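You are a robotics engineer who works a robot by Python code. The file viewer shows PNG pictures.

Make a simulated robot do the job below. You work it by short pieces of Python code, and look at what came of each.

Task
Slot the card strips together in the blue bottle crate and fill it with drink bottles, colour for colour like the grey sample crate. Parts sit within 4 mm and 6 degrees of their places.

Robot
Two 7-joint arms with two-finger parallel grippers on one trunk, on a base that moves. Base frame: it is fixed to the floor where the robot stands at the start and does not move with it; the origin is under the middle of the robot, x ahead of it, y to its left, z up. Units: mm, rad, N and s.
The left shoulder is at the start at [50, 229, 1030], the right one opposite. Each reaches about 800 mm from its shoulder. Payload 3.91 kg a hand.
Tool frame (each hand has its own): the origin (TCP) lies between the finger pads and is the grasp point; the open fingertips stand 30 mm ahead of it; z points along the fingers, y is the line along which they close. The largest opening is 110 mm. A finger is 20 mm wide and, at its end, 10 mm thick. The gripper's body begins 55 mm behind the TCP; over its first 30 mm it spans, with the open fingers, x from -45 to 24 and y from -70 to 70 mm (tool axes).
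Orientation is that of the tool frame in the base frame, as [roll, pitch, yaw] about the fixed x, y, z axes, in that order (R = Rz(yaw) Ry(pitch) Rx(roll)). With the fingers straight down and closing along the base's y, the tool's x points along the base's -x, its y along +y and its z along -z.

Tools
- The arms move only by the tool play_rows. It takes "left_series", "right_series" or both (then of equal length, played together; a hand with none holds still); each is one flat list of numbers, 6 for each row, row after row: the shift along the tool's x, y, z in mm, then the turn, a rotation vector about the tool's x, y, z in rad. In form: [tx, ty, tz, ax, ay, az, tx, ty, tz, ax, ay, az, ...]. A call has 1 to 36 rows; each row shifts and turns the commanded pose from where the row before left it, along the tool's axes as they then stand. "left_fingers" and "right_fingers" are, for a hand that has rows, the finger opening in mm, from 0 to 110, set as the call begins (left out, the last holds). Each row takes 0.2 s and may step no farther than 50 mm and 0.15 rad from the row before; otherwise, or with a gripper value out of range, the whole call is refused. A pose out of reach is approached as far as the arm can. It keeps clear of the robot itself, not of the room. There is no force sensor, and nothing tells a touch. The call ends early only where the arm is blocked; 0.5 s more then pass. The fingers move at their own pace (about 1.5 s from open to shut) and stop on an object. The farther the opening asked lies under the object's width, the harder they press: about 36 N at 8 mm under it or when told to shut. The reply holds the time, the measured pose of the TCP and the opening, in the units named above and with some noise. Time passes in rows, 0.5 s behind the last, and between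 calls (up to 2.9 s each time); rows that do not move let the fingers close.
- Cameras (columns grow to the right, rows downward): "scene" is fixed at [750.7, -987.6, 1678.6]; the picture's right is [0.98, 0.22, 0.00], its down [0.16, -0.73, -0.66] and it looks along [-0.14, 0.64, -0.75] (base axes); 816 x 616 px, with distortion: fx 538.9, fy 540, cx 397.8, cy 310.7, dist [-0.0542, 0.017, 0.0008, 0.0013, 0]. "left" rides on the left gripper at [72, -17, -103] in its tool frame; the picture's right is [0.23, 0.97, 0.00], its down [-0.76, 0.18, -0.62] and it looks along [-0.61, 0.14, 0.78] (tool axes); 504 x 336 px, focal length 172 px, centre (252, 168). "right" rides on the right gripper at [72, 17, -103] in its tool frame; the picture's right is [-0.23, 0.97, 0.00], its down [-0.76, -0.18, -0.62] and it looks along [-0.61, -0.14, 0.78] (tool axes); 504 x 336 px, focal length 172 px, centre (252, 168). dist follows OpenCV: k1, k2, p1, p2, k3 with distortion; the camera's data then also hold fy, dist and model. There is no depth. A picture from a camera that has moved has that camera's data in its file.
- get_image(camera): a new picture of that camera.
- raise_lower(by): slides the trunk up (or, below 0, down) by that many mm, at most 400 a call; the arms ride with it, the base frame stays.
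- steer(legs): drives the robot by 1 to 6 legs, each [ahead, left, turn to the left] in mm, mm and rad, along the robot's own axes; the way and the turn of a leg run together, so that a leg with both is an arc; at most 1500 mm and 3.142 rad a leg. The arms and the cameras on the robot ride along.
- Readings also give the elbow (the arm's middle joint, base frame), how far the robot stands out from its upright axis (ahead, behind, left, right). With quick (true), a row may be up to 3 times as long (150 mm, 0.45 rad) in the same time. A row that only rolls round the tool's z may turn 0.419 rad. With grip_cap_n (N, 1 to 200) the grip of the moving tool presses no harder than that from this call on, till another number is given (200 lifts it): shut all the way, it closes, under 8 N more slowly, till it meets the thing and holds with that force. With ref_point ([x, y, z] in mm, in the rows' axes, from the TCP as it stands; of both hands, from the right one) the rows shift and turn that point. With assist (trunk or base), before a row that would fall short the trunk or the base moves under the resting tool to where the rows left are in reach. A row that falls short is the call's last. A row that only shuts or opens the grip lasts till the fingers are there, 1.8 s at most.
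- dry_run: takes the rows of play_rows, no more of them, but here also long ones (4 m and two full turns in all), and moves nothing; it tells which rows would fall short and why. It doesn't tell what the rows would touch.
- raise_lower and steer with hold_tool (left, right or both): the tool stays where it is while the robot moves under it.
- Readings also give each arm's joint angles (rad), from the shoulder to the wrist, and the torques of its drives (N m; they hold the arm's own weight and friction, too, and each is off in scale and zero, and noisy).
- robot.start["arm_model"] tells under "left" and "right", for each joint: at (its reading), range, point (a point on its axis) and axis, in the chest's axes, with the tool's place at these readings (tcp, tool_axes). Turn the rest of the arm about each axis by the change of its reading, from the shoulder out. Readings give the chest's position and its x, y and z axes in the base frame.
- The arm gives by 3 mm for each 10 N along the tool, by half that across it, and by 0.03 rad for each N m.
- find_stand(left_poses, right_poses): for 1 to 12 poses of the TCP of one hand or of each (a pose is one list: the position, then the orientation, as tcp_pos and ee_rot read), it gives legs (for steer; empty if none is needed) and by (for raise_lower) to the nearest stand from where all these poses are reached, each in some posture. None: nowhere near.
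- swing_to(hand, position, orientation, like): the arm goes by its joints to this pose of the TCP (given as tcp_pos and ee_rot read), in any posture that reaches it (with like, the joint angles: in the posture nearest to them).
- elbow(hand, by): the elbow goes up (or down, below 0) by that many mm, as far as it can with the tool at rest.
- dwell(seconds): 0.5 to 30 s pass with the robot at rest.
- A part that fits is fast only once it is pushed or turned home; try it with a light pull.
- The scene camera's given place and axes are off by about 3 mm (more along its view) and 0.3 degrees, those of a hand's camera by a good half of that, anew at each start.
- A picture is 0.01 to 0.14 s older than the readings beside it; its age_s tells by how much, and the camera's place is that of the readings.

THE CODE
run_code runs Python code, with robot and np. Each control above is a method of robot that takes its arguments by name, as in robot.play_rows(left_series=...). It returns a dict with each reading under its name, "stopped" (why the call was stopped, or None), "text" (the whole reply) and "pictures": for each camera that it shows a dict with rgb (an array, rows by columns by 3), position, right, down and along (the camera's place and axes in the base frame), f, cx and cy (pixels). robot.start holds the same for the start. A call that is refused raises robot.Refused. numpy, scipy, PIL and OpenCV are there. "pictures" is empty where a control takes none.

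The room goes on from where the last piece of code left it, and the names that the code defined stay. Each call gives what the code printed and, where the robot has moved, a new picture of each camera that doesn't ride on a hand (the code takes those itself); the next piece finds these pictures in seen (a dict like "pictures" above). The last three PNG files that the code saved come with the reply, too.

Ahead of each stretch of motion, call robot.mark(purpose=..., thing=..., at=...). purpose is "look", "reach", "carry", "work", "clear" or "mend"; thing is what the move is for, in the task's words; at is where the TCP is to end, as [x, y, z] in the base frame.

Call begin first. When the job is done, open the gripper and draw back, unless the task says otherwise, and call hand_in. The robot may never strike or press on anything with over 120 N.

Request:
begin()

```text
The code runs in /workdir/runs/start0.
time_s: 0.0
left_tcp_pos: [476.8, 57.4, 1125.7]
left_ee_rot: [3.141, 0.0, 3.142]
left_finger_gap: 109.9
left_joint angles: [2.08, 0.209, -1.421, 1.093, -1.213, 2.011, -2.138]
left_joint torques: [13.72, 0.64, 4.58, -1.4, 0.09, -0.06, -0.05]
left_elbow: [314.1, 272.9, 1184.5]
right_tcp_pos: [193.3, -452.4, 1047.8]
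right_ee_rot: [3.141, 0.0, -3.141]
right_finger_gap: 110.1
right_joint angles: [2.169, -0.248, 1.25, 2.108, -2.307, -1.627, -1.981]
right_joint torques: [6.85, -0.9, -4.38, -3.07, 0.02, -0.08, -0.05]
right_elbow: [298.1, -170.8, 1207.2]
trunk travel left (down, up): [-250.0, 253.0]
robot x, y, heading: [-0.9, -1.0, -0.002]
stands out: [524.0, 295.0, 342.0, 521.0]
chest position: [0.3, 1.8, 1029.9]
chest axes: [[1.0, 0.0, 0.0], [0.0, 1.0, 0.0], [0.0, 0.0, 1.0]]
at 0 s; pictures: scene
```

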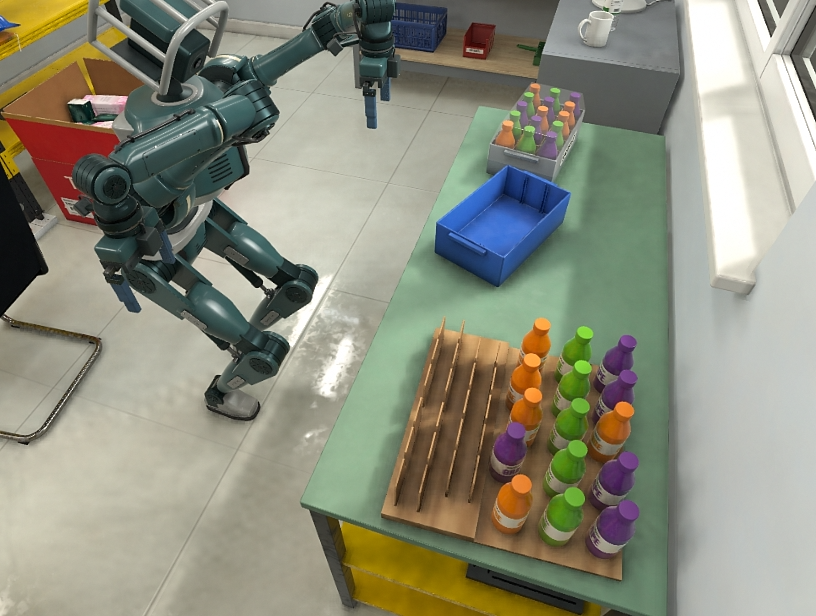

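```python
import numpy as np, cv2, json
from PIL import Image
print(robot.start.keys())
print(robot.start['arm_model'])
print(robot.start['text'])
ims={}
for c in ['scene','left','right']:
    r=robot.get_image(camera=c)
    p=r['pictures'][c]
    ims[c]=p
    print(c,{k:v for k,v in p.items() if k!='rgb'})
    Image.fromarray(p['rgb']).save(f'{c}0.png')
```

```text
dict_keys(['stopped', 'text', 'time_s', 'left_tcp_pos', 'left_ee_rot', 'left_finger_gap', 'left_joint angles', 'left_joint torques', 'left_elbow', 'right_tcp_pos', 'right_ee_rot', 'right_finger_gap', 'right_joint angles', 'right_joint torques', 'right_elbow', 'trunk travel left (down, up)', 'robot x, y, heading', 'stands out', 'chest position', 'chest axes', 'pictures', 'arm_model'])
{'left': {'at': [2.08078, 0.20996, -1.42017, 1.09293, -1.21231, 2.00992, -2.1389], 'range': [[-1.15192, 2.96706], [-0.40143, 2.56563], [-2.56563, 2.56563], [0.03491, 2.51327], [-2.86234, 2.86234], [-2.00713, 2.00713], [-3.00197, 3.00197]], 'point': [[50.0, 164.6, 0.0], [50.0, 229.0, 0.0], [129.4, 248.4, 44.4], [316.7, 274.3, 152.6], [377.7, 213.7, 199.8], [477.1, 58.1, 286.5], [477.1, 58.1, 231.5]], 'axis': [[0.0, -1.0, 0.0], [-0.4881, 0.0, 0.8728], [-0.8536, -0.2085, -0.4774], [0.5099, -0.1468, -0.8476], [-0.4872, 0.7628, -0.4252], [0.8428, 0.5383, -0.0001], [0.0001, 0.0001, 1.0]], 'slides': [False, False, False, False, False, False, False], 'tcp': [477.1, 58.0, 96.5], 'tool_axes': [[-1.0, -0.0003, 0.0001], [-0.0003, 1.0, -0.0001], [-0.0001, -0.0001, -1.0]]}, 'right': {'at': [2.16997, -0.24731, 1.24931, 2.10853, -2.3068, -1.62665, -1.98147], 'range': [[-1.15192, 2.96706], [-0.40143, 2.56563], [-2.56563, 2.56563], [0.03491, 2.51327], [-2.86234, 2.86234], [-2.00713, 2.00713], [-3.00197, 3.00197]], 'point': [[50.0, -164.6, 0.0], [50.0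, -229.0, 0.0], [124.5, -206.2, 50.9], [298.5, -171.5, 177.3], [274.1, -264.6, 196.2], [192.8, -451.3, 207.7], [192.8, -451.4, 152.7]], 'axis': [[0.0, -1.0, 0.0], [0.564, 0.0, -0.8258], [0.8007, 0.2449, 0.5468], [0.599, -0.3064, -0.7398], [-0.3984, -0.9155, 0.0566], [-0.9169, 0.3991, -0.0002], [-0.0001, -0.0007, -1.0]], 'slides': [False, False, False, False, False, False, False], 'tcp': [192.8, -451.5, 17.7], 'tool_axes': [[-1.0, -0.0002, 0.0001], [-0.0002, 1.0, -0.0007], [-0.0001, -0.0007, -1.0]]}}
time_s: 0.0
left_tcp_pos: [476.8, 57.4, 1125.7]
left_ee_rot: [3.141, 0.0, 3.142]
left_finger_gap: 109.9
left_joint angles: [2.08, 0.209, -1.421, 1.093, -1.213, 2.011, -2.138]
left_joint torques: [13.72, 0.64, 4.58, -1.4, 0.09, -0.06, -0.05]
left_elbow: [314.1, 272.9, 1184.5]
right_tcp_pos: [193.3, -452.4, 1047.8]
right_ee_rot: [3.141, 0.0, -3.141]
right_finger_gap: 110.1
right_joint angles: [2.169, -0.248, 1.25, 2.108, -2.307, -1.627, -1.981]
right_joint torques: [6.85, -0.9, -4.38, -3.07, 0.02, -0.08, -0.05]
right_elbow: [298.1, -170.8, 1207.2]
trunk travel left (down, up): [-250.0, 253.0]
robot x, y, heading: [-0.9, -1.0, -0.002]
stands out: [524.0, 295.0, 342.0, 521.0]
chest position: [0.3, 1.8, 1029.9]
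chest axes: [[1.0, 0.0, 0.0], [0.0, 1.0, 0.0], [0.0, 0.0, 1.0]]
scene {'position': array([ 750.7, -987.6, 1678.6]), 'right': array([0.9765, 0.2155, 0.    ]), 'down': array([ 0.1622, -0.7347, -0.6587]), 'along': array([-0.142 ,  0.6432, -0.7524]), 'f': 538.9, 'cx': 397.8, 'cy': 310.7, 'fy': 540.0, 'dist': array([-0.0542,  0.017 ,  0.0008,  0.0013,  0.    ]), 'model': 'radial', 'age_s': 0.119}
left {'position': array([ 406.5,   40.1, 1230.3]), 'right': array([-2.278e-01,  9.737e-01, -5.000e-04]), 'down': array([0.7605, 0.1782, 0.6244]), 'along': array([ 0.6081,  0.1419, -0.7811]), 'f': 171.9, 'cx': 252.0, 'cy': 168.0, 'age_s': 0.034}
right {'position': array([ 120.4, -434.5, 1151.3]), 'right': array([2.279e-01, 9.737e-01, 1.000e-04]), 'down': array([ 0.7609, -0.1782,  0.6239]), 'along': array([ 0.6075, -0.1422, -0.7815]), 'f': 171.9, 'cx': 252.0, 'cy': 168.0, 'age_s': 0.036}
at 0 s; pictures: scene0.png, left0.png, right0.png
```

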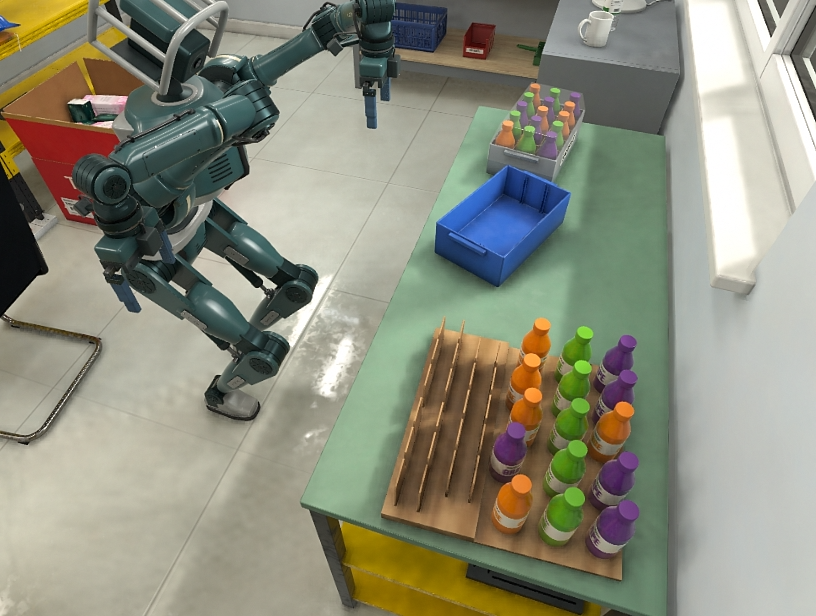

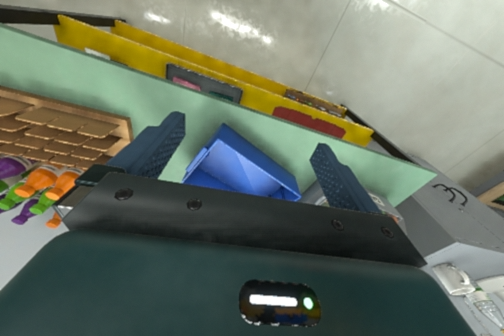

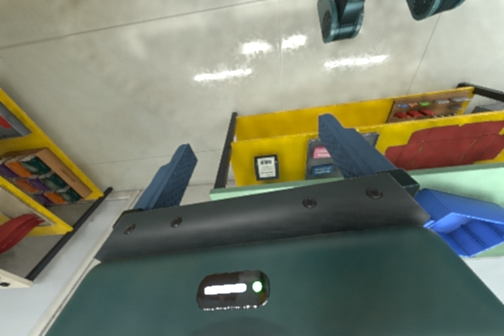

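```python
def crop(rgb,x0,y0,x1,y1,s,name):
    im=Image.fromarray(rgb[y0:y1,x0:x1]).resize(((x1-x0)*s,(y1-y0)*s),Image.BICUBIC); im.save(name)
# average multiple frames for noise
fr=[robot.get_image(camera='scene')['pictures']['scene']['rgb'].astype(float) for i in range(8)]
S0=np.mean(fr,0).round().astype(np.uint8)
print(np.std(fr,0).mean())
crop(S0,470,70,600,190,8,'a.png')
crop(S0,420,155,590,295,7,'b.png')
crop(S0,370,305,530,555,5,'c.png')
```

```text
0.6933761566138743
at 0 s; pictures: a.png, b.png, c.png
```

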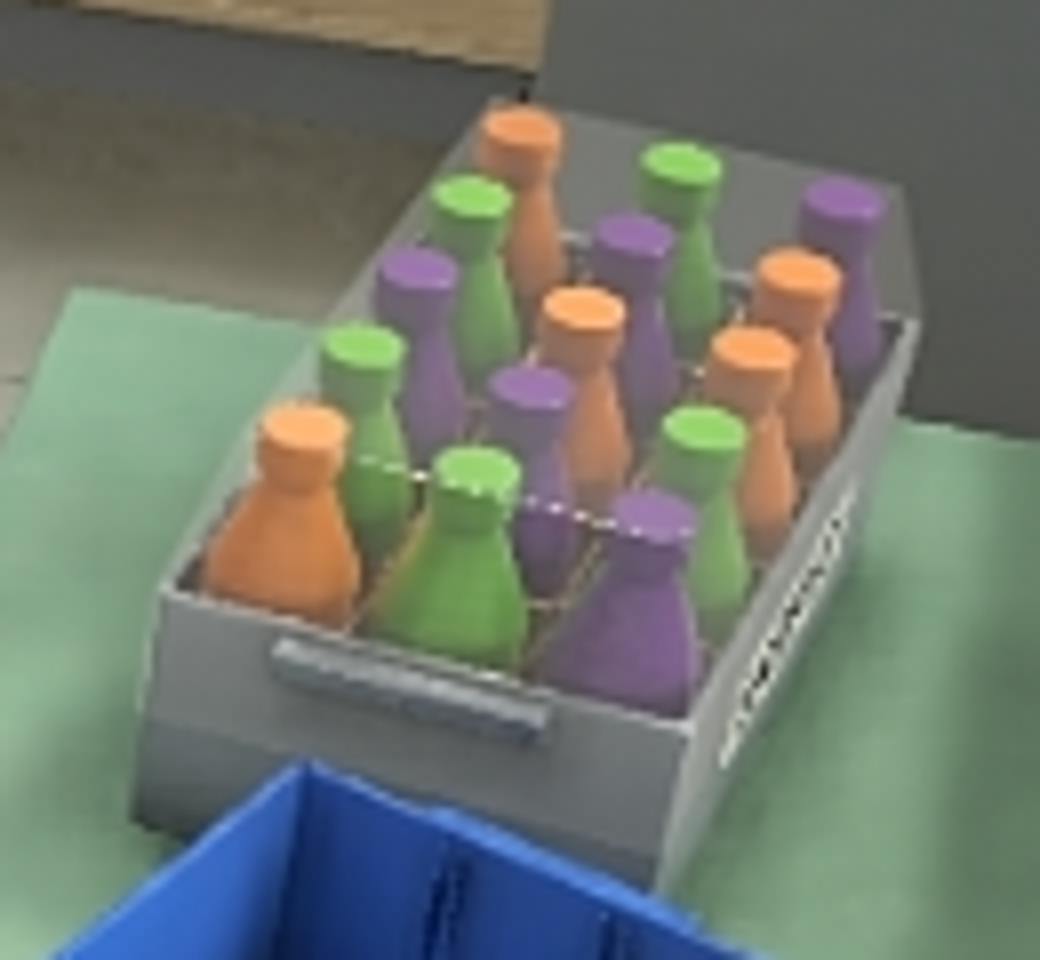

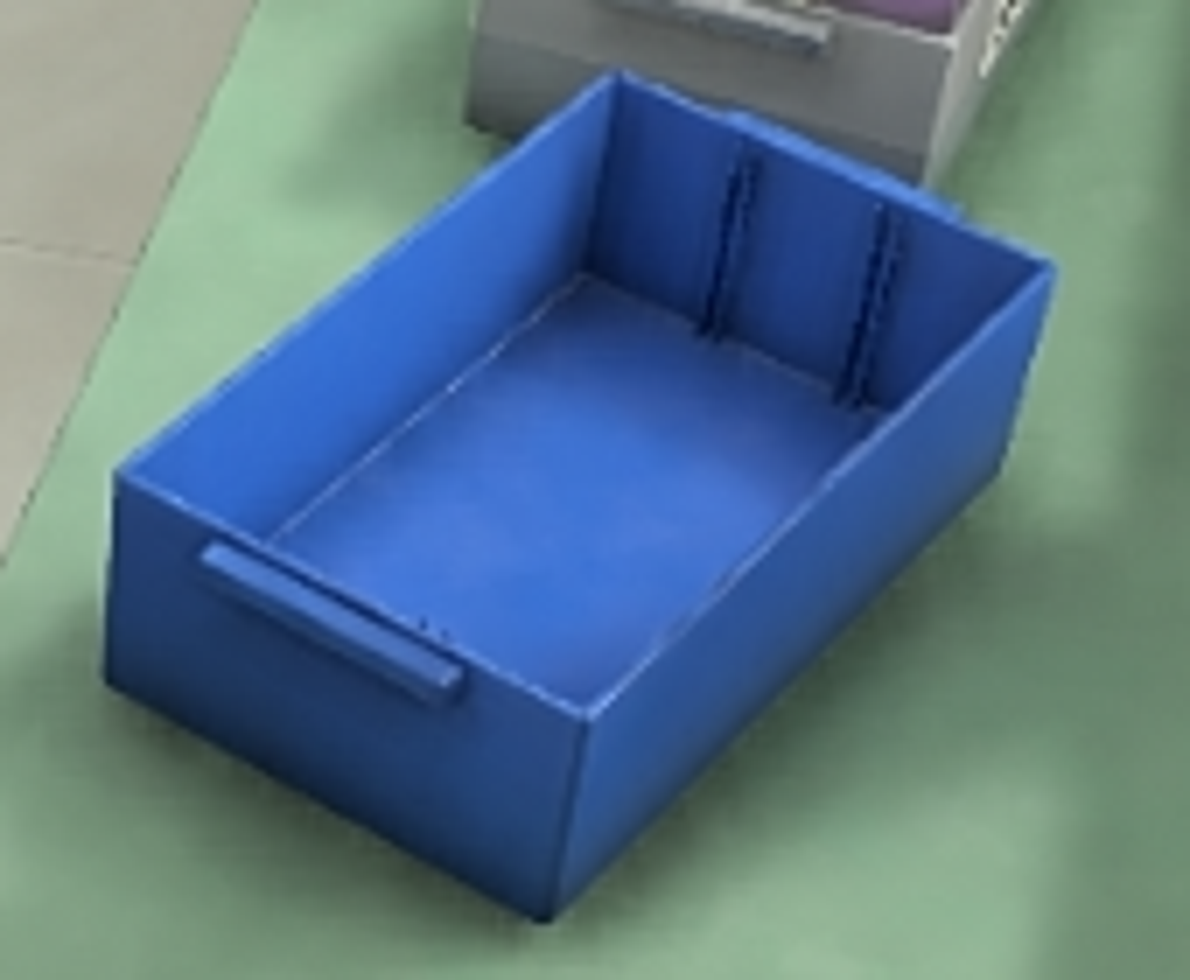

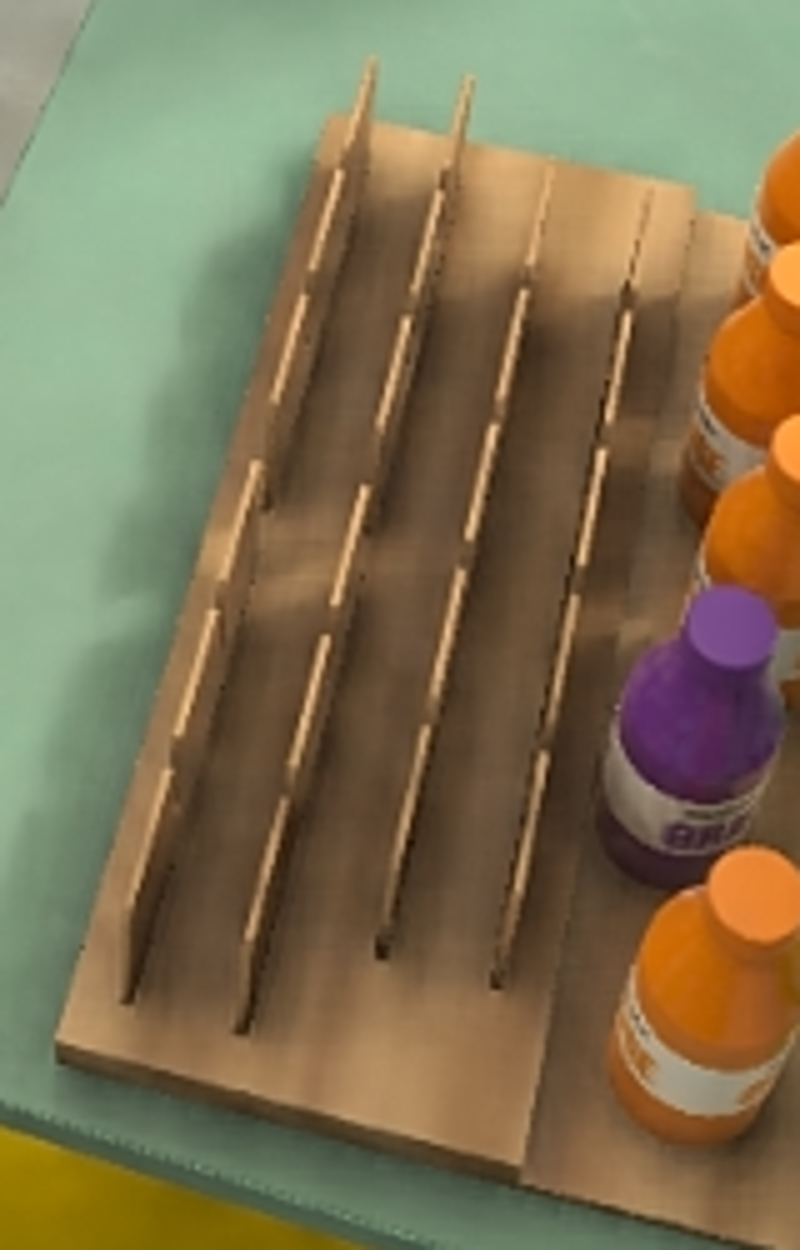

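```python
def avg(cam,n=6):
    ps=[robot.get_image(camera=cam)['pictures'][cam] for i in range(n)]
    p=dict(ps[-1]); p['rgb']=np.mean([q['rgb'].astype(float) for q in ps],0).round().astype(np.uint8)
    for k in ['position','right','down','along']:
        p[k]=np.mean([q[k] for q in ps],0)
    return p
L0=avg('left'); R0=avg('right'); SC=avg('scene')
crop(L0['rgb'],0,70,150,240,7,'a.png')
crop(L0['rgb'],160,100,440,240,4,'b.png')
crop(S0,480,305,660,590,4,'c.png')
```

```text
at 0 s; pictures: a.png, b.png, c.png
```

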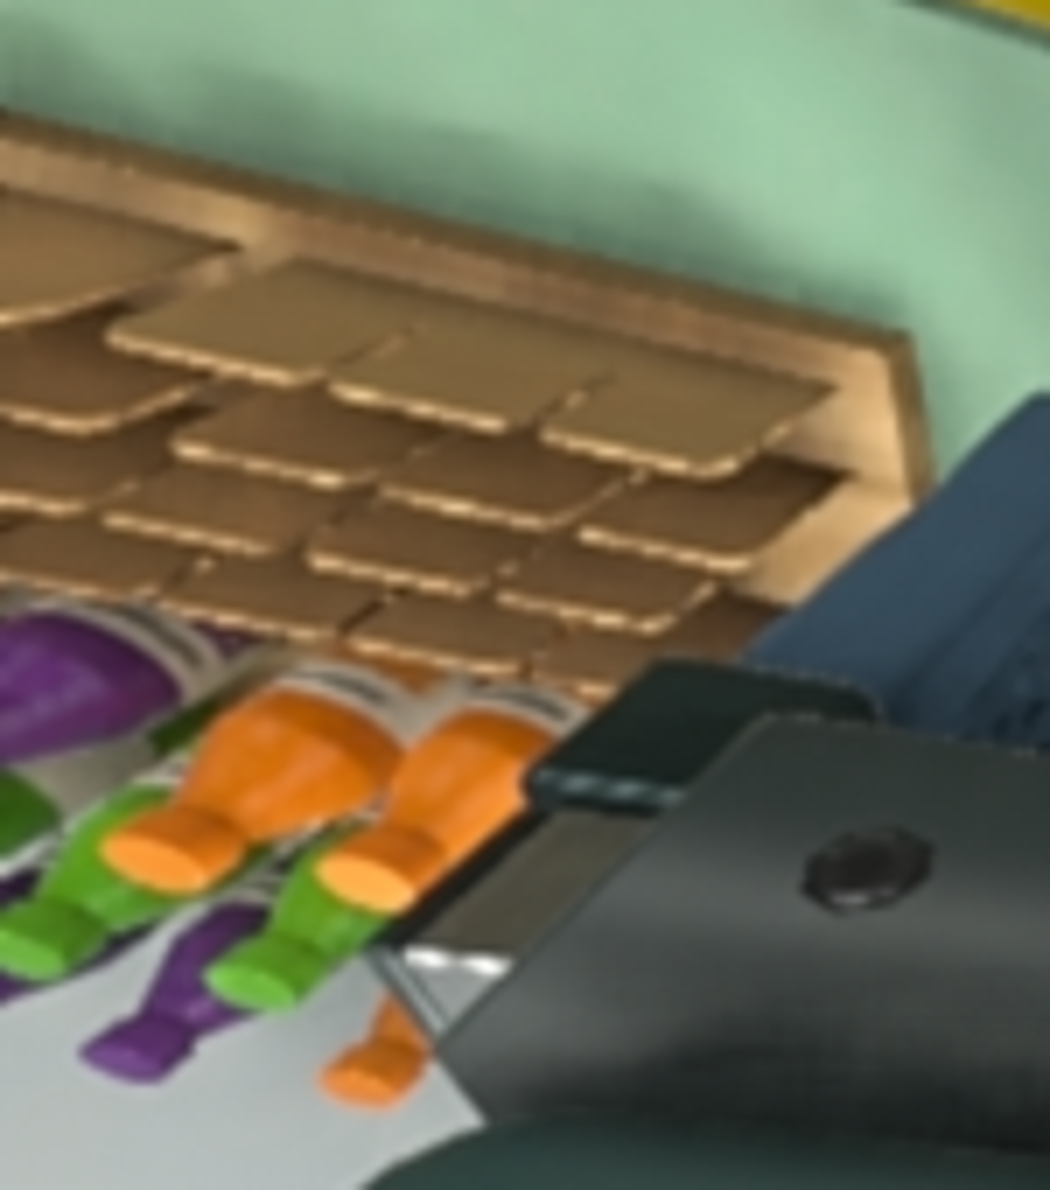

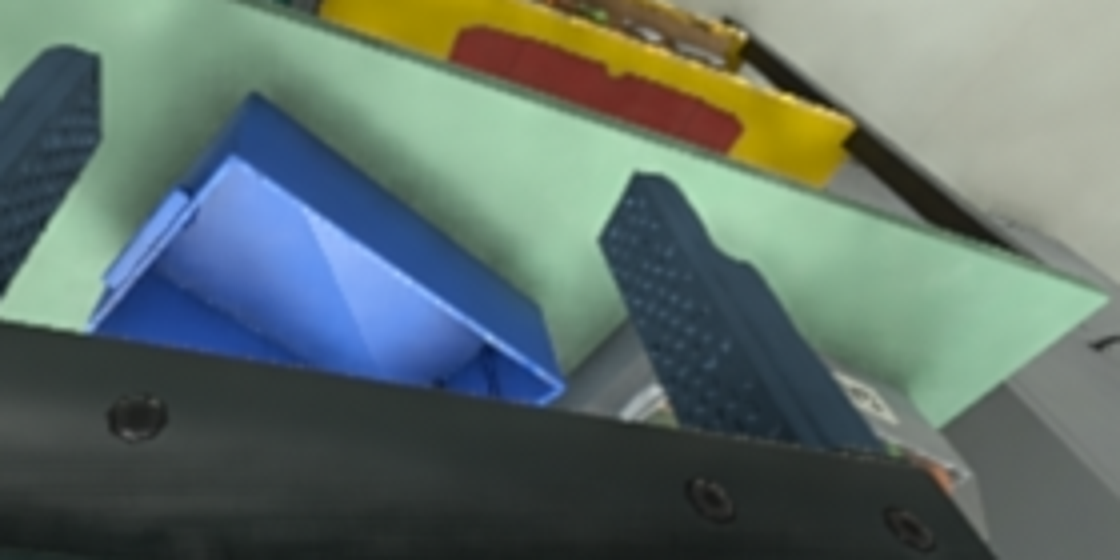

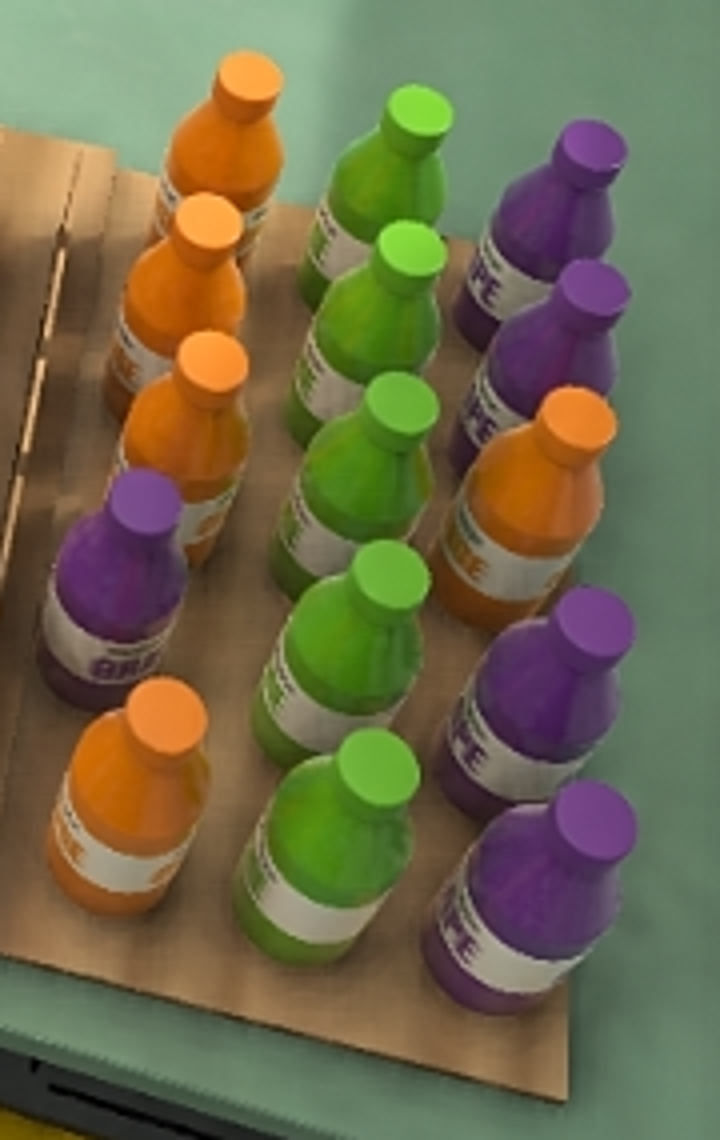

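```python
from scipy.spatial.transform import Rotation as Rot
from scipy.optimize import least_squares
np.set_printoptions(precision=2,suppress=True,linewidth=160)
def camR(p):
    M=np.array([p['right'],p['down'],p['along']],float)
    u,s,vt=np.linalg.svd(M); return u@vt
def proj(p,X):
    X=np.atleast_2d(np.array(X,float)); Y=(X-p['position'])@camR(p).T
    x=Y[:,0]/Y[:,2]; y=Y[:,1]/Y[:,2]
    if 'dist' in p:
        k1,k2,p1,p2,k3=p['dist']; r2=x*x+y*y; rad=1+k1*r2+k2*r2**2+k3*r2**3
        x,y=x*rad+2*p1*x*y+p2*(r2+2*x*x), y*rad+p1*(r2+2*y*y)+2*p2*x*y
    return np.c_[p['f']*x+p['cx'],p.get('fy',p['f'])*y+p['cy']]
def ray(p,uv):
    u,v=uv
    if 'dist' in p:
        K=np.array([[p['f'],0,p['cx']],[0,p['fy'],p['cy']],[0,0,1]])
        x,y=cv2.undistortPoints(np.array([[[u,v]]],float),K,np.array(p['dist']))[0,0]
    else: x=(u-p['cx'])/p['f']; y=(v-p['cy'])/p['f']
    d=camR(p).T@np.array([x,y,1]); return np.array(p['position'],float),d/np.linalg.norm(d)
def onz(p,uv,z):
    o,d=ray(p,uv); return o+d*(z-o[2])/d[2]
def tri(obs):
    A=np.zeros((3,3)); b=np.zeros(3); rs=[ray(p,uv) for p,uv in obs]
    for o,d in rs:
        M=np.eye(3)-np.outer(d,d); A+=M; b+=M@o
    X=np.linalg.solve(A,b)
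    return X,[round(float(np.linalg.norm(np.cross(X-o,d))),1) for o,d in rs]
def z(x,y,x0,y0,s): return (x0+x/s,y0+y/s)
sb=lambda x,y:z(x,y,420,155,7); lb=lambda x,y:z(x,y,160,100,4)
print('A top',tri([(SC,sb(118,472)),(L0,lb(233,156))]))
print('A bot',tri([(SC,sb(105,682)),(L0,lb(255,92))]))
print('B top',tri([(SC,sb(617,68)),(L0,lb(565,388))]))
print('table corner',tri([(SC,(479.5,106)),(L0,lb(1108,297))]))
sc=lambda x,y:z(x,y,370,305,5); la=lambda x,y:z(x,y,0,70,7)
print('rack corner top',tri([(SC,sc(331,116)),(L0,la(886,352))]))
print('short strip top end',tri([(SC,sc(372,60)),(L0,la(722,472))]))
sd=lambda x,y:z(x,y,480,305,4)
print('cap O3',tri([(SC,sd(212,362)),(L0,la(158,862))]))
print('cap O2',tri([(SC,sd(208,220)),(L0,la(365,882))]))
```

```text
A top (array([626.69,   6.38, 856.98]), [0.7, 0.7])
A bot (array([627.51,   7.39, 760.33]), [1.1, 1.1])
B top (array([773.05, 285.96, 858.44]), [2.2, 2.2])
table corner (array([649.73, 785.83, 754.35]), [2.5, 2.5])
rack corner top (array([ 672.41, -251.14,  780.58]), [0.4, 0.4])
short strip top end (array([ 691.29, -273.55,  849.06]), [1.6, 1.6])
cap O3 (array([ 866.64, -470.56,  919.11]), [1.4, 1.4])
cap O2 (array([ 860.47, -398.91,  920.09]), [1.1, 1.1])
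at 0 s; pictures: none, as the robot has not moved
```

```python
for n,uv in dict(A=(118,472),B=(617,68),C=(1056,264),D=(586,716)).items(): print(n,onz(SC,sb(*uv),858))
for n,uv in dict(A=(105,682),C=(1000,475),D=(548,922)).items(): print(n+'bot',onz(SC,sb(*uv),760))
print('floor corner B',onz(SC,sb(586,272),764))
print('groove1 bot',onz(SC,sb(708,337),764),'groove2 bot',onz(SC,sb(850,402),764))
print('table', onz(SC,(302,503),760),onz(SC,(479.5,106),760),onz(SC,(667,136),760),onz(SC,(667,610),760))
print('rack',onz(SC,sc(57,1043),780),onz(SC,sc(523,1162),780),onz(SC,sc(692,187),780),onz(SC,sc(331,116),780))
for n,(a,b) in dict(s1=((372,60),(274,402)),s2=((257,462),(128,915)),s3=((470,78),(380,432)),s4=((365,487),(248,945)),l1=((548,165),(386,920)),l2=((650,190),(510,950))).items():
    print(n,onz(SC,sc(*a),849),onz(SC,sc(*b),849))
caps={'O1':(250,75),'O2':(208,220),'O3':(212,360),'P4':(146,502),'O5':(166,714),'G1':(420,110),'G2':(412,248),'G3':(402,402),'G4':(391,575),'G5':(378,768),'P1':(594,147),'P2':(594,289),'O3b':(580,418),'P4b':(594,622),'P5':(596,821)}
for n,uv in caps.items(): print(n,onz(SC,sd(*uv),919))
sa=lambda x,y:z(x,y,470,70,8)
for n,uv in dict(a=(163,592),b=(690,735),c=(918,320)).items(): print('sample',n,onz(SC,sa(*uv),858))
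for uv in [(303,423),(477,468),(655,513),(363,345),(532,386),(705,429),(417,269),(583,308),(753,348),(472,196),(633,235),(798,272),(522,126),(681,163),(843,198)]: print(onz(SC,sa(*uv),917))
```

```text
A [626.33   4.47 858.  ]
B [772.03 282.93 858.  ]
C [937.2 194.3 858. ]
D [791.58 -81.66 858.  ]
Abot [626.58   6.8  760.  ]
Cbot [939.03 195.1  760.  ]
Dbot [792.78 -77.78 760.  ]
floor corner B [773.85 281.7  764.  ]
groove1 bot [824.36 250.19 764.  ] groove2 bot [880.69 221.6  764.  ]
table [ 510.09 -670.97  760.  ] [649.97 769.79 760.  ] [1265.79  718.62  760.  ] [1116.85 -712.98  760.  ]
rack [ 651.34 -665.8   780.  ] [ 808.98 -671.33  780.  ] [ 828.24 -255.72  780.  ] [ 672.72 -250.41  780.  ]
s1 [ 689.97 -274.56  849.  ] [ 681.28 -444.44  849.  ]
s2 [ 680.01 -470.87  849.  ] [ 671.47 -645.51  849.  ]
s3 [ 730.07 -275.46  849.  ] [ 721.15 -448.86  849.  ]
s4 [ 719.58 -472.81  849.  ] [ 710.74 -646.95  849.  ]
l1 [ 766.06 -313.13  849.  ] [ 752.15 -629.45  849.  ]
l2 [ 806.39 -316.92  849.  ] [ 792.08 -630.85  849.  ]
O1 [ 874.15 -311.88  919.  ]
O2 [ 859.75 -398.94  919.  ]
O3 [ 865.42 -470.53  919.  ]
P4 [ 843.65 -542.17  919.  ]
O5 [ 857.63 -628.25  919.  ]
G1 [ 951.07 -316.1   919.  ]
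G2 [ 947.08 -395.09  919.  ]
G3 [ 942.78 -474.34  919.  ]
G4 [ 938.72 -553.86  919.  ]
G5 [ 934.59 -632.81  919.  ]
P1 [1028.17 -320.99  919.  ]
P2 [1023.6  -400.27  919.  ]
O3b [1014.31 -466.71  919.  ]
P4b [1015.04 -557.65  919.  ]
P5 [1011.73 -636.61  919.  ]
sample a [715.21 374.27 858.  ]
sample b [898.02 326.03 858.  ]
sample c [978.14 632.72 858.  ]
[753.73 393.81 917.  ]
[813.57 377.69 917.  ]
[873.3  362.45 917.  ]
[770.06 452.02 917.  ]
[829.37 437.14 917.  ]
[888.74 421.75 917.  ]
[785.23 511.29 917.  ]
[844.73 496.57 917.  ]
[904.35 481.99 917.  ]
[801.67 571.39 917.  ]
[860.65 555.23 917.  ]
[919.76 541.48 917.  ]
[817.2  631.68 917.  ]
[876.66 615.89 917.  ]
[935.97 602.49 917.  ]
at 0 s; pictures: none, as the robot has not moved
```

```python
import time
crop(S0,60,0,420,430,3,'a.png')
def ony(p,uv,y):
    o,d=ray(p,uv); return o+d*(y-o[1])/d[1]
print('toe',onz(SC,(259,412),10),'heel',onz(SC,(207,398),10))
print('knee R',ony(SC,(265,352),-150),ony(SC,(289,348),-120),'knee L',ony(SC,(293,290),70),ony(SC,(318,285),110))
rs=[robot.get_image(camera='left') for i in range(12)]
print(rs[0].keys())
print(rs[0]['text'])
for k in ['left_tcp_pos','left_ee_rot','robot x, y, heading','chest position','left_joint angles','left_finger_gap']:
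    if k in rs[0]: print(k,np.std([r[k] for r in rs],0)*1000)
print(np.array([r['pictures']['left']['position'] for r in rs]))
print(np.array([r['pictures']['left']['along'] for r in rs])*1000)
```

```text
toe [  56.93 -133.37   10.  ] heel [-150.79 -121.07   10.  ]
knee R [ 167.83 -150.    417.92] [ 231.24 -120.    416.78] knee L [181.65  70.   456.97] [250.38 110.   454.13]
dict_keys(['stopped', 'text', 'taken', 'pictures'])
taken
[[ 406.5   40.1 1230.3]
 [ 406.5   40.1 1230.3]
 [ 406.5   40.1 1230.3]
 [ 406.5   40.1 1230.3]
 [ 406.5   40.1 1230.3]
 [ 406.5   40.1 1230.3]
 [ 406.5   40.1 1230.3]
 [ 406.5   40.1 1230.3]
 [ 406.5   40.1 1230.3]
 [ 406.5   40.1 1230.3]
 [ 406.5   40.1 1230.3]
 [ 406.5   40.1 1230.3]]
[[ 608.1  141.9 -781.1]
 [ 608.1  141.9 -781.1]
 [ 608.1  141.9 -781.1]
 [ 608.1  141.9 -781.1]
 [ 608.1  141.9 -781.1]
 [ 608.1  141.9 -781.1]
 [ 608.1  141.9 -781.1]
 [ 608.1  141.9 -781.1]
 [ 608.1  141.9 -781.1]
 [ 608.1  141.9 -781.1]
 [ 608.1  141.9 -781.1]
 [ 608.1  141.9 -781.1]]
at 0 s; pictures: a.png
```

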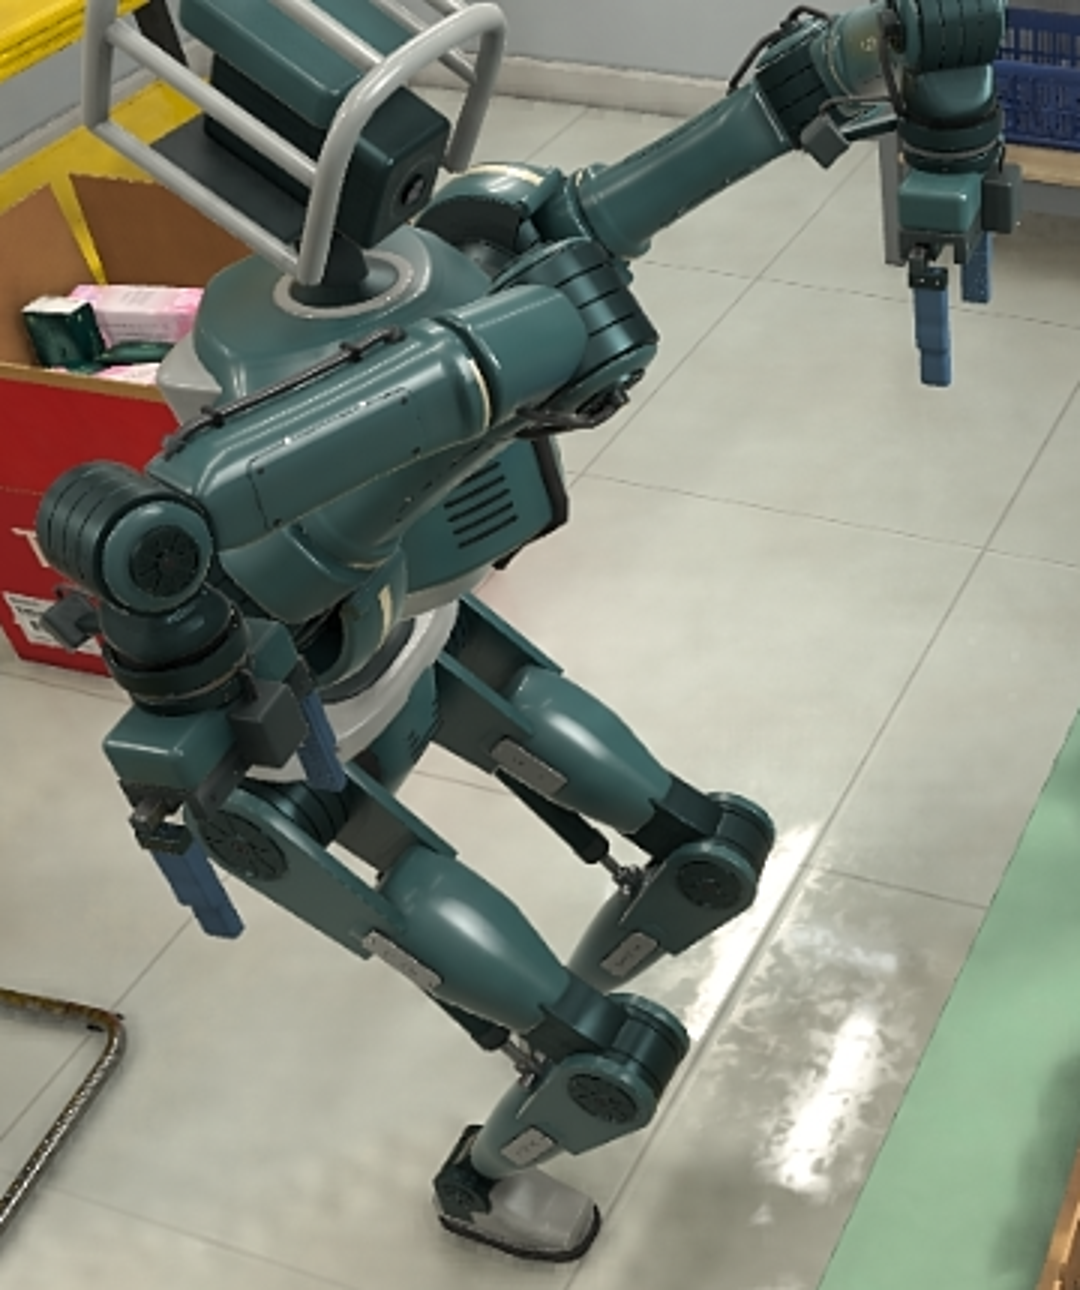

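```python
AM=robot.start['arm_model']
def rotm(a,t):
    x,y,z_=a; c=np.cos(t); s=np.sin(t); C=1-c
    return np.array([[c+x*x*C,x*y*C-z_*s,x*z_*C+y*s],[y*x*C+z_*s,c+y*y*C,y*z_*C-x*s],[z_*x*C-y*s,z_*y*C+x*s,c+z_*z_*C]])
MOD={}
for h in ['left','right']:
    m=AM[h]; ax=np.array(m['axis'],float); ax/=np.linalg.norm(ax,axis=1)[:,None]
    u,s,vt=np.linalg.svd(np.array(m['tool_axes']).T)
    MOD[h]=dict(at=np.array(m['at']),rng=np.array(m['range']),pt=np.array(m['point'],float),ax=ax,tcp=np.array(m['tcp'],float),R=u@vt)
def fk(h,q,full=False):
    m=MOD[h]; R=np.eye(3); t=np.zeros(3); P=[];A=[]
    for i in range(7):
        P.append(R@m['pt'][i]+t); A.append(R@m['ax'][i])
        Ri=rotm(m['ax'][i],q[i]-m['at'][i])
        t=R@(m['pt'][i]-Ri@m['pt'][i])+t; R=R@Ri
    p=R@m['tcp']+t; Rt=R@m['R']
    return (p,Rt,np.array(P),np.array(A)) if full else (p,Rt)
def Rz(a): return rotm((0,0,1),a)
def ik(h,p,R,q0,qn=None,it=60,wn=0.1):
    m=MOD[h]; q=np.array(q0,float); lo,hi=m['rng'].T; mid=(lo+hi)/2; half=(hi-lo)/2
    for k in range(it):
        pc,Rc,P,A=fk(h,q,True)
        e=np.r_[(p-pc)/300,Rot.from_matrix(R@Rc.T).as_rotvec()]
        J=np.vstack([np.cross(A,pc-P).T/300,A.T])
        Ji=J.T@np.linalg.inv(J@J.T+1e-4*np.eye(6))
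        s=(q-mid)/half; g=-(s**7)*2-(0 if qn is None else 0.3*(q-qn))
        dq=Ji@e+(np.eye(7)-Ji@J)@g*(wn if k<it-8 else 0)
        n=np.abs(dq).max()
        if n>0.3: dq*=0.3/n
        q=np.clip(q+dq,lo,hi)
    pc,Rc=fk(h,q)
    return q,np.linalg.norm(p-pc),np.linalg.norm(Rot.from_matrix(R@Rc.T).as_rotvec())
def down(psi,tilt=0,az=0):
    # tool x at azimuth psi (deg), fingers down; then leaned so the fingers point toward azimuth az by tilt
    c,s=np.cos(np.radians(psi)),np.sin(np.radians(psi))
    R=np.array([[c,s,0],[s,-c,0],[0,0,-1.]]).T
    if tilt:
        a=np.radians(az); R=rotm((np.sin(a),-np.cos(a),0),np.radians(tilt))@R
    return R
def tochest(st,p,R):
    Rb=Rz(st[2]); return Rb.T@(np.array(p,float)-np.array([st[0],st[1],st[3]])),Rb.T@R
def margin(h,q):
    lo,hi=MOD[h]['rng'].T; return np.minimum(q-lo,hi-q)
for h in MOD:
    print(h,fk(h,np.zeros(7),True)[2], fk(h,np.zeros(7)))
TN=np.array([0.9953,-0.0967]); TE=np.array([0.0967,0.9953]); T0=np.array([510.,-671])
def uv2xy(u,v): return T0+u*TN+v*TE
QN=np.array([1.0,0.6,-0.9,1.0,-0.8,1.2,0])
for (u,v,hd,zc) in [(-250,660,-5.5,1180),(-250,660,10,1180),(-240,660,20,1200)]:
    st=(*uv2xy(u,v),np.radians(hd),zc); print('stand',np.array(st))
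    for n,p,R in [('l2',(799,-474,850),down(87.5)),('l2up',(799,-474,1000),down(87.5)),('s2',(676,-558,850),down(87.5)),('crate',(782,100,845),down(62.4)),('crateup',(782,100,980),down(62.4)),('P5',(1012,-637,925),down(0)),('P5t',(1012,-637,925),down(-20,35,-20)),('cell',(893,181,925),down(45,35,45)),('cellup',(893,181,1080),down(45,35,45))]:
        q,e1,e2=ik('right',*tochest(st,p,R),QN,QN)
        print(n,q,round(e1,1),round(e2,3),margin('right',q).min().round(2))
```

```text
left [[  50.    164.6     0.  ]
 [  50.    229.      0.  ]
 [  49.99  229.01  -93.02]
 [  69.97  229.04 -309.95]
 [  49.91  229.05 -405.96]
 [  49.95  229.05 -609.95]
 [  49.96  229.05 -664.95]] (array([  49.98,  228.97, -799.95]), array([[-1.,  0.,  0.],
       [ 0.,  1.,  0.],
       [-0.,  0., -1.]]))
right [[  50.   -164.6     0.  ]
 [  50.   -229.      0.  ]
 [  50.02 -228.98  -93.06]
 [  70.02 -229.03 -309.99]
 [  50.02 -228.94 -406.01]
 [  49.98 -228.96 -609.97]
 [  50.03 -228.93 -664.97]] (array([  50.03, -228.93, -799.97]), array([[-1., -0., -0.],
       [-0.,  1.,  0.],
       [ 0.,  0., -1.]]))
stand [ 325.     10.07   -0.1  1180.  ]
l2 [ 1.2   0.97 -1.43  1.17 -1.7   1.33 -1.43] 0.0 0.0 0.67
l2up [ 1.52  1.05 -1.47  1.29 -1.61  1.63 -1.39] 0.0 0.0 0.38
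s2 [ 0.89  1.36 -1.2   1.43 -1.66  1.26 -1.56] 0.0 0.0 0.75
crate [ 1.3  -0.23 -1.71  0.99 -1.75  1.37  0.07] 0.0 0.0 0.17
crateup [ 1.61 -0.19 -1.66  1.13 -1.5   1.5   0.13] 0.0 0.0 0.21
P5 [ 1.48  0.66 -1.47  0.4  -1.6   1.54 -0.35] 180.3 0.042 0.37
P5t [ 1.32  0.5  -1.37  0.03 -1.46  0.85 -0.32] 100.2 0.089 0.0
cell [ 1.37 -0.29 -1.62  0.82 -1.91  0.86  0.33] 0.0 0.0 0.11
cellup [ 1.68 -0.28 -1.53  0.87 -1.68  1.06  0.32] 0.0 0.0 0.13
stand [ 325.     10.07    0.17 1180.  ]
l2 [ 0.83  1.43 -1.18  1.42 -1.62  1.22 -1.37] 0.0 0.0 0.78
l2up [ 1.08  1.52 -1.02  1.52 -1.6   1.63 -1.36] 0.0 0.0 0.38
s2 [ 0.66  1.79 -1.35  1.57 -1.35  0.91 -1.63] 0.0 0.0 0.77
crate [ 1.32  0.16 -1.69  1.35 -1.79  1.37  0.31] 0.0 0.0 0.57
crateup [ 1.61  0.2  -1.65  1.47 -1.53  1.5   0.35] 0.0 0.0 0.51
P5 [ 1.48  0.82 -1.34  0.06 -1.81  1.55 -0.6 ] 135.0 0.07 0.03
P5t [ 1.3   0.83 -1.12  0.03 -1.6   0.87 -0.41] 41.7 0.048 0.0
cell [ 1.34  0.14 -1.55  1.25 -2.13  0.97  0.63] 0.0 0.0 0.54
cellup [ 1.63  0.15 -1.47  1.29 -1.87  1.17  0.58] 0.0 0.0 0.55
stand [ 334.95    9.11    0.35 1200.  ]
l2 [ 0.62  1.7  -1.29  1.51 -1.39  0.91 -1.41] 0.0 0.0 0.86
l2up [ 0.84  1.91 -1.12  1.65 -1.36  1.31 -1.41] 0.0 0.0 0.66
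s2 [ 0.74  1.96 -1.73  1.59 -1.12  0.66 -1.8 ] 0.0 0.0 0.61
crate [ 1.24  0.4  -1.65  1.55 -1.88  1.36  0.46] 0.0 0.0 0.64
crateup [ 1.54  0.45 -1.63  1.7  -1.61  1.51  0.51] 0.0 0.0 0.5
P5 [ 1.48  1.01 -0.92  0.03 -2.3   1.6  -0.75] 127.6 0.195 0.0
P5t [ 1.14  1.05 -0.74  0.03 -1.75  0.85 -0.51] 18.0 0.034 0.0
cell [ 1.24  0.4  -1.48  1.49 -2.29  1.04  0.78] 0.0 0.0 0.58
cellup [ 1.54  0.42 -1.42  1.56 -2.    1.24  0.74] 0.0 0.0 0.76
at 0 s; pictures: none, as the robot has not moved
```

```python
BOT={n:onz(SC,sd(*uv),919)[:2] for n,uv in caps.items()}
CC=np.array([782,100.]); ca=np.radians(62.4); aV=np.array([np.cos(ca),np.sin(ca)]); bV=np.array([np.sin(ca),-np.cos(ca)])
cells=[CC+i*61.4*aV+j*61.4*bV for i in range(-2,3) for j in (-1,0,1)]
def sh(st,h):
    return np.r_[np.array(st[:2])+Rz(st[2])[:2,:2]@np.array([50,229 if h=='left' else -229]),st[3]]
def wd(st,h,xy,z,tilt):
    s=sh(st,h); d=np.linalg.norm(np.array(xy)-s[:2]); t=np.radians(tilt)
    return np.hypot(d-205*np.sin(t),z+205*np.cos(t)-s[2])
for hd in [5,15,25,35]:
  for v in [520,560,600,640]:
    st=(*uv2xy(-245,v),np.radians(hd),1200)
    print(hd,v,np.array(st[:2]),'P5',[round(wd(st,'right',BOT['P5'],910,t)) for t in (0,20,30,40)],'cells',[round(max(wd(st,'right',c,910,t) for c in cells)) for t in (0,20,30)],
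      'long',round(wd(st,'right',CC+30*bV,835,0)),'left',round(wd(st,'left',CC+92*aV,835,0)),round(wd(st,'left',CC-92*aV,835,0)))
def pose6(p,R): return [float(x) for x in p]+[float(x) for x in Rot.from_matrix(R).as_euler('xyz')]
r=robot.find_stand(right_poses=[pose6((799,-474,850),down(87.5)),pose6((782,100,845),down(62.4)),pose6((1012,-637,925),down(-35,30,-35)),pose6((893,181,925),down(45,30,45))],left_poses=[pose6((825,182,845),down(-27.6))])
print(r['text'])
```

```text
5 520 [ 316.44 -129.75] P5 [692, 624, 595, 571] cells [741, 673, 644] long 630 left 511 433
5 560 [320.3  -89.94] P5 [706, 638, 608, 584] cells [710, 643, 613] long 601 left 502 439
5 600 [324.17 -50.13] P5 [721, 654, 624, 600] cells [680, 613, 584] long 572 left 497 448
5 640 [328.04 -10.32] P5 [739, 671, 642, 617] cells [652, 584, 555] long 545 left 495 461
15 520 [ 316.44 -129.75] P5 [665, 597, 568, 544] cells [704, 637, 607] long 594 left 549 470
15 560 [320.3  -89.94] P5 [680, 613, 583, 559] cells [673, 605, 576] long 564 left 541 476
15 600 [324.17 -50.13] P5 [698, 630, 601, 576] cells [642, 575, 546] long 535 left 536 484
15 640 [328.04 -10.32] P5 [717, 649, 620, 595] cells [613, 546, 517] long 507 left 534 496
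25 520 [ 316.44 -129.75] P5 [645, 577, 548, 525] cells [665, 598, 569] long 557 left 588 507
25 560 [320.3  -89.94] P5 [662, 595, 566, 542] cells [634, 566, 537] long 526 left 580 511
25 600 [324.17 -50.13] P5 [682, 614, 585, 561] cells [603, 536, 507] long 497 left 575 519
25 640 [328.04 -10.32] P5 [703, 635, 606, 581] cells [573, 506, 478] long 469 left 572 529
35 520 [ 316.44 -129.75] P5 [634, 566, 538, 514] cells [625, 558, 529] long 518 left 627 542
35 560 [320.3  -89.94] P5 [654, 586, 557, 533] cells [593, 526, 498] long 487 left 618 545
35 600 [324.17 -50.13] P5 [675, 607, 578, 554] cells [562, 496, 467] long 458 left 612 550
35 640 [328.04 -10.32] P5 [698, 630, 601, 577] cells [533, 466, 438] long 431 left 609 559
legs: None
by: None
at 0 s; pictures: scene
```

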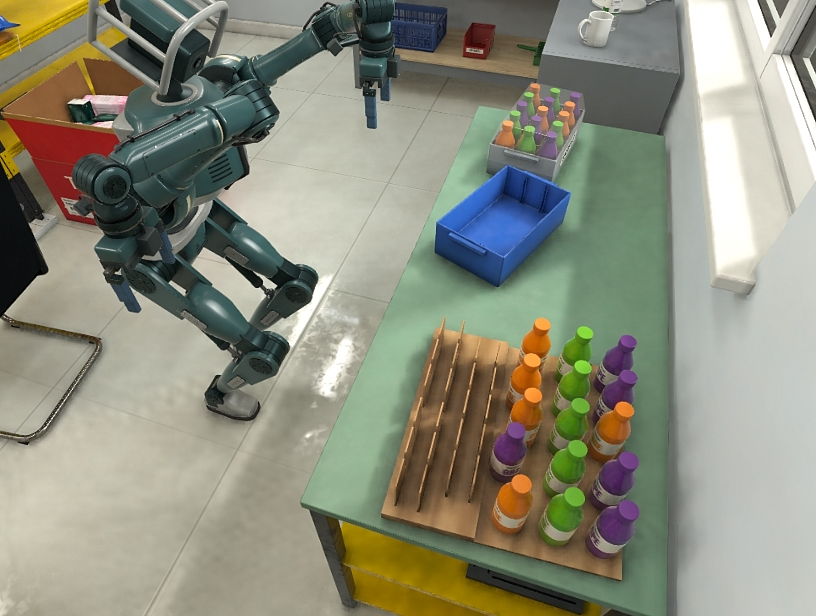

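```python
def fs(**k):
    r=robot.find_stand(**k); 
    if r['legs']:
        x=np.zeros(2);th=0
        out=r['legs']
        print('  legs',out,'by',r['by'])
    else: print('  ',r['text'])
P=dict(l2=pose6((799,-474,850),down(87.5)),cr=pose6((782,100,845),down(62.4)),P5=pose6((1012,-637,925),down(-35,30,-35)),cell=pose6((893,181,925),down(45,30,45)),P1=pose6((1028,-321,925),down(0)),P1t=pose6((1028,-321,925),down(0,30,0)),far=pose6((1100,-321,925),down(0)))
for ks in [['l2'],['l2','cr'],['P5'],['P1'],['P1t','cell'],['far'],['P5','cell']]:
    print(ks); fs(right_poses=[P[k] for k in ks])
```

```text
['l2']
  legs [[225.0, -150.0, 0.0], [0.0, 0.0, 0.262]] by 0.0
['l2', 'cr']
  legs [[225.0, 0.0, 0.0], [0.0, 0.0, 0.524]] by 0.0
['P5']
  legs [[225.0, -375.0, 0.0], [0.0, 0.0, 1.047]] by 0.0
['P1']
  legs [[225.0, -225.0, 0.0], [0.0, 0.0, 1.047]] by 100.0
['P1t', 'cell']
  legs [[225.0, -75.0, 0.0], [0.0, 0.0, 1.047]] by 0.0
['far']
   legs: None
by: None
['P5', 'cell']
  legs [[225.0, -225.0, 0.0], [0.0, 0.0, 1.047]] by 0.0
at 0 s; pictures: scene
```

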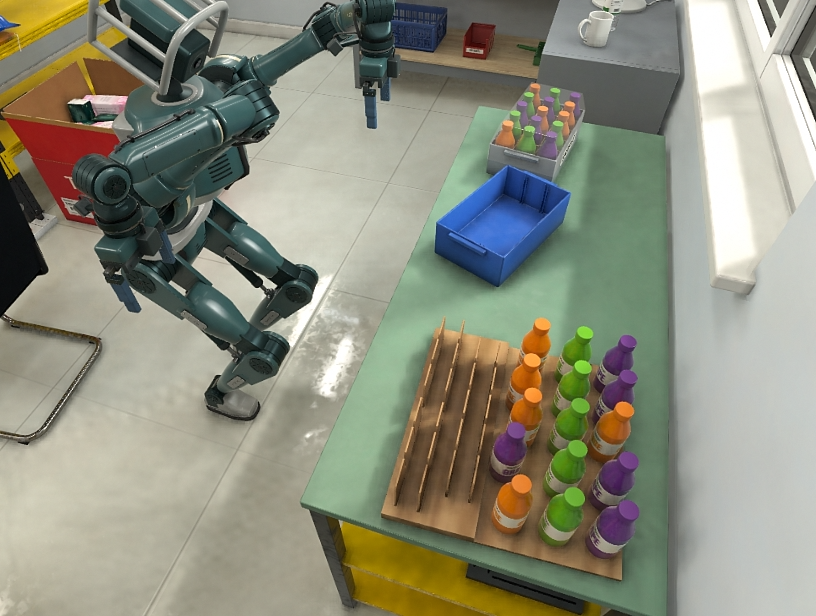

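```python
LOG=[]
def rec(r,tag=''):
    LOG.append((tag,{k:v for k,v in r.items() if k!='pictures'})); 
    global LAST; LAST=r
    return r
robot.mark(purpose='reach',thing='card strips',at=[193,-452,1218])
r=rec(robot.raise_lower(by=170),'raise')
print(r['text'])
S1=avg('scene',3)
crop(S1['rgb'],60,0,420,430,3,'a.png')
for ks in [['l2','cr'],['P5'],['P1'],['far'],['P5','cell']]:
    print(ks); fs(right_poses=[P[k] for k in ks])
```

```text
time_s: 2.6
left_tcp_pos: [476.6, 58.0, 1295.1]
left_ee_rot: [3.141, 0.0, 3.142]
left_finger_gap: 109.9
left_joint angles: [2.079, 0.211, -1.419, 1.098, -1.215, 2.009, -2.136]
left_joint torques: [14.4, 0.46, 4.95, -1.7, 0.18, 0.07, -0.01]
left_elbow: [316.0, 276.0, 1350.3]
right_tcp_pos: [192.5, -451.4, 1217.0]
right_ee_rot: [3.141, 0.0, -3.141]
right_finger_gap: 110.1
right_joint angles: [2.166, -0.246, 1.25, 2.112, -2.304, -1.627, -1.984]
right_joint torques: [7.3, -0.5, -4.64, -3.18, -0.12, -0.19, 0.01]
right_elbow: [297.6, -172.2, 1376.1]
trunk travel left (down, up): [-420.0, 83.0]
robot x, y, heading: [-0.9, -1.0, -0.002]
stands out: [524.0, 295.0, 342.0, 522.0]
chest position: [1.4, -0.1, 1200.2]
chest axes: [[1.0, 0.0, -0.0001], [0.0, 1.0, 0.0], [0.0001, 0.0, 1.0]]
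['l2', 'cr']
  legs [[225.0, 0.0, 0.0], [0.0, 0.0, 0.524]] by -100.0
['P5']
  legs [[225.0, -375.0, 0.0], [0.0, 0.0, 1.047]] by -100.0
['P1']
  legs [[225.0, -225.0, 0.0], [0.0, 0.0, 1.047]] by -100.0
['far']
   legs: None
by: None
['P5', 'cell']
  legs [[225.0, -225.0, 0.0], [0.0, 0.0, 1.047]] by -100.0
at 3 s; pictures: scene, a.png
```

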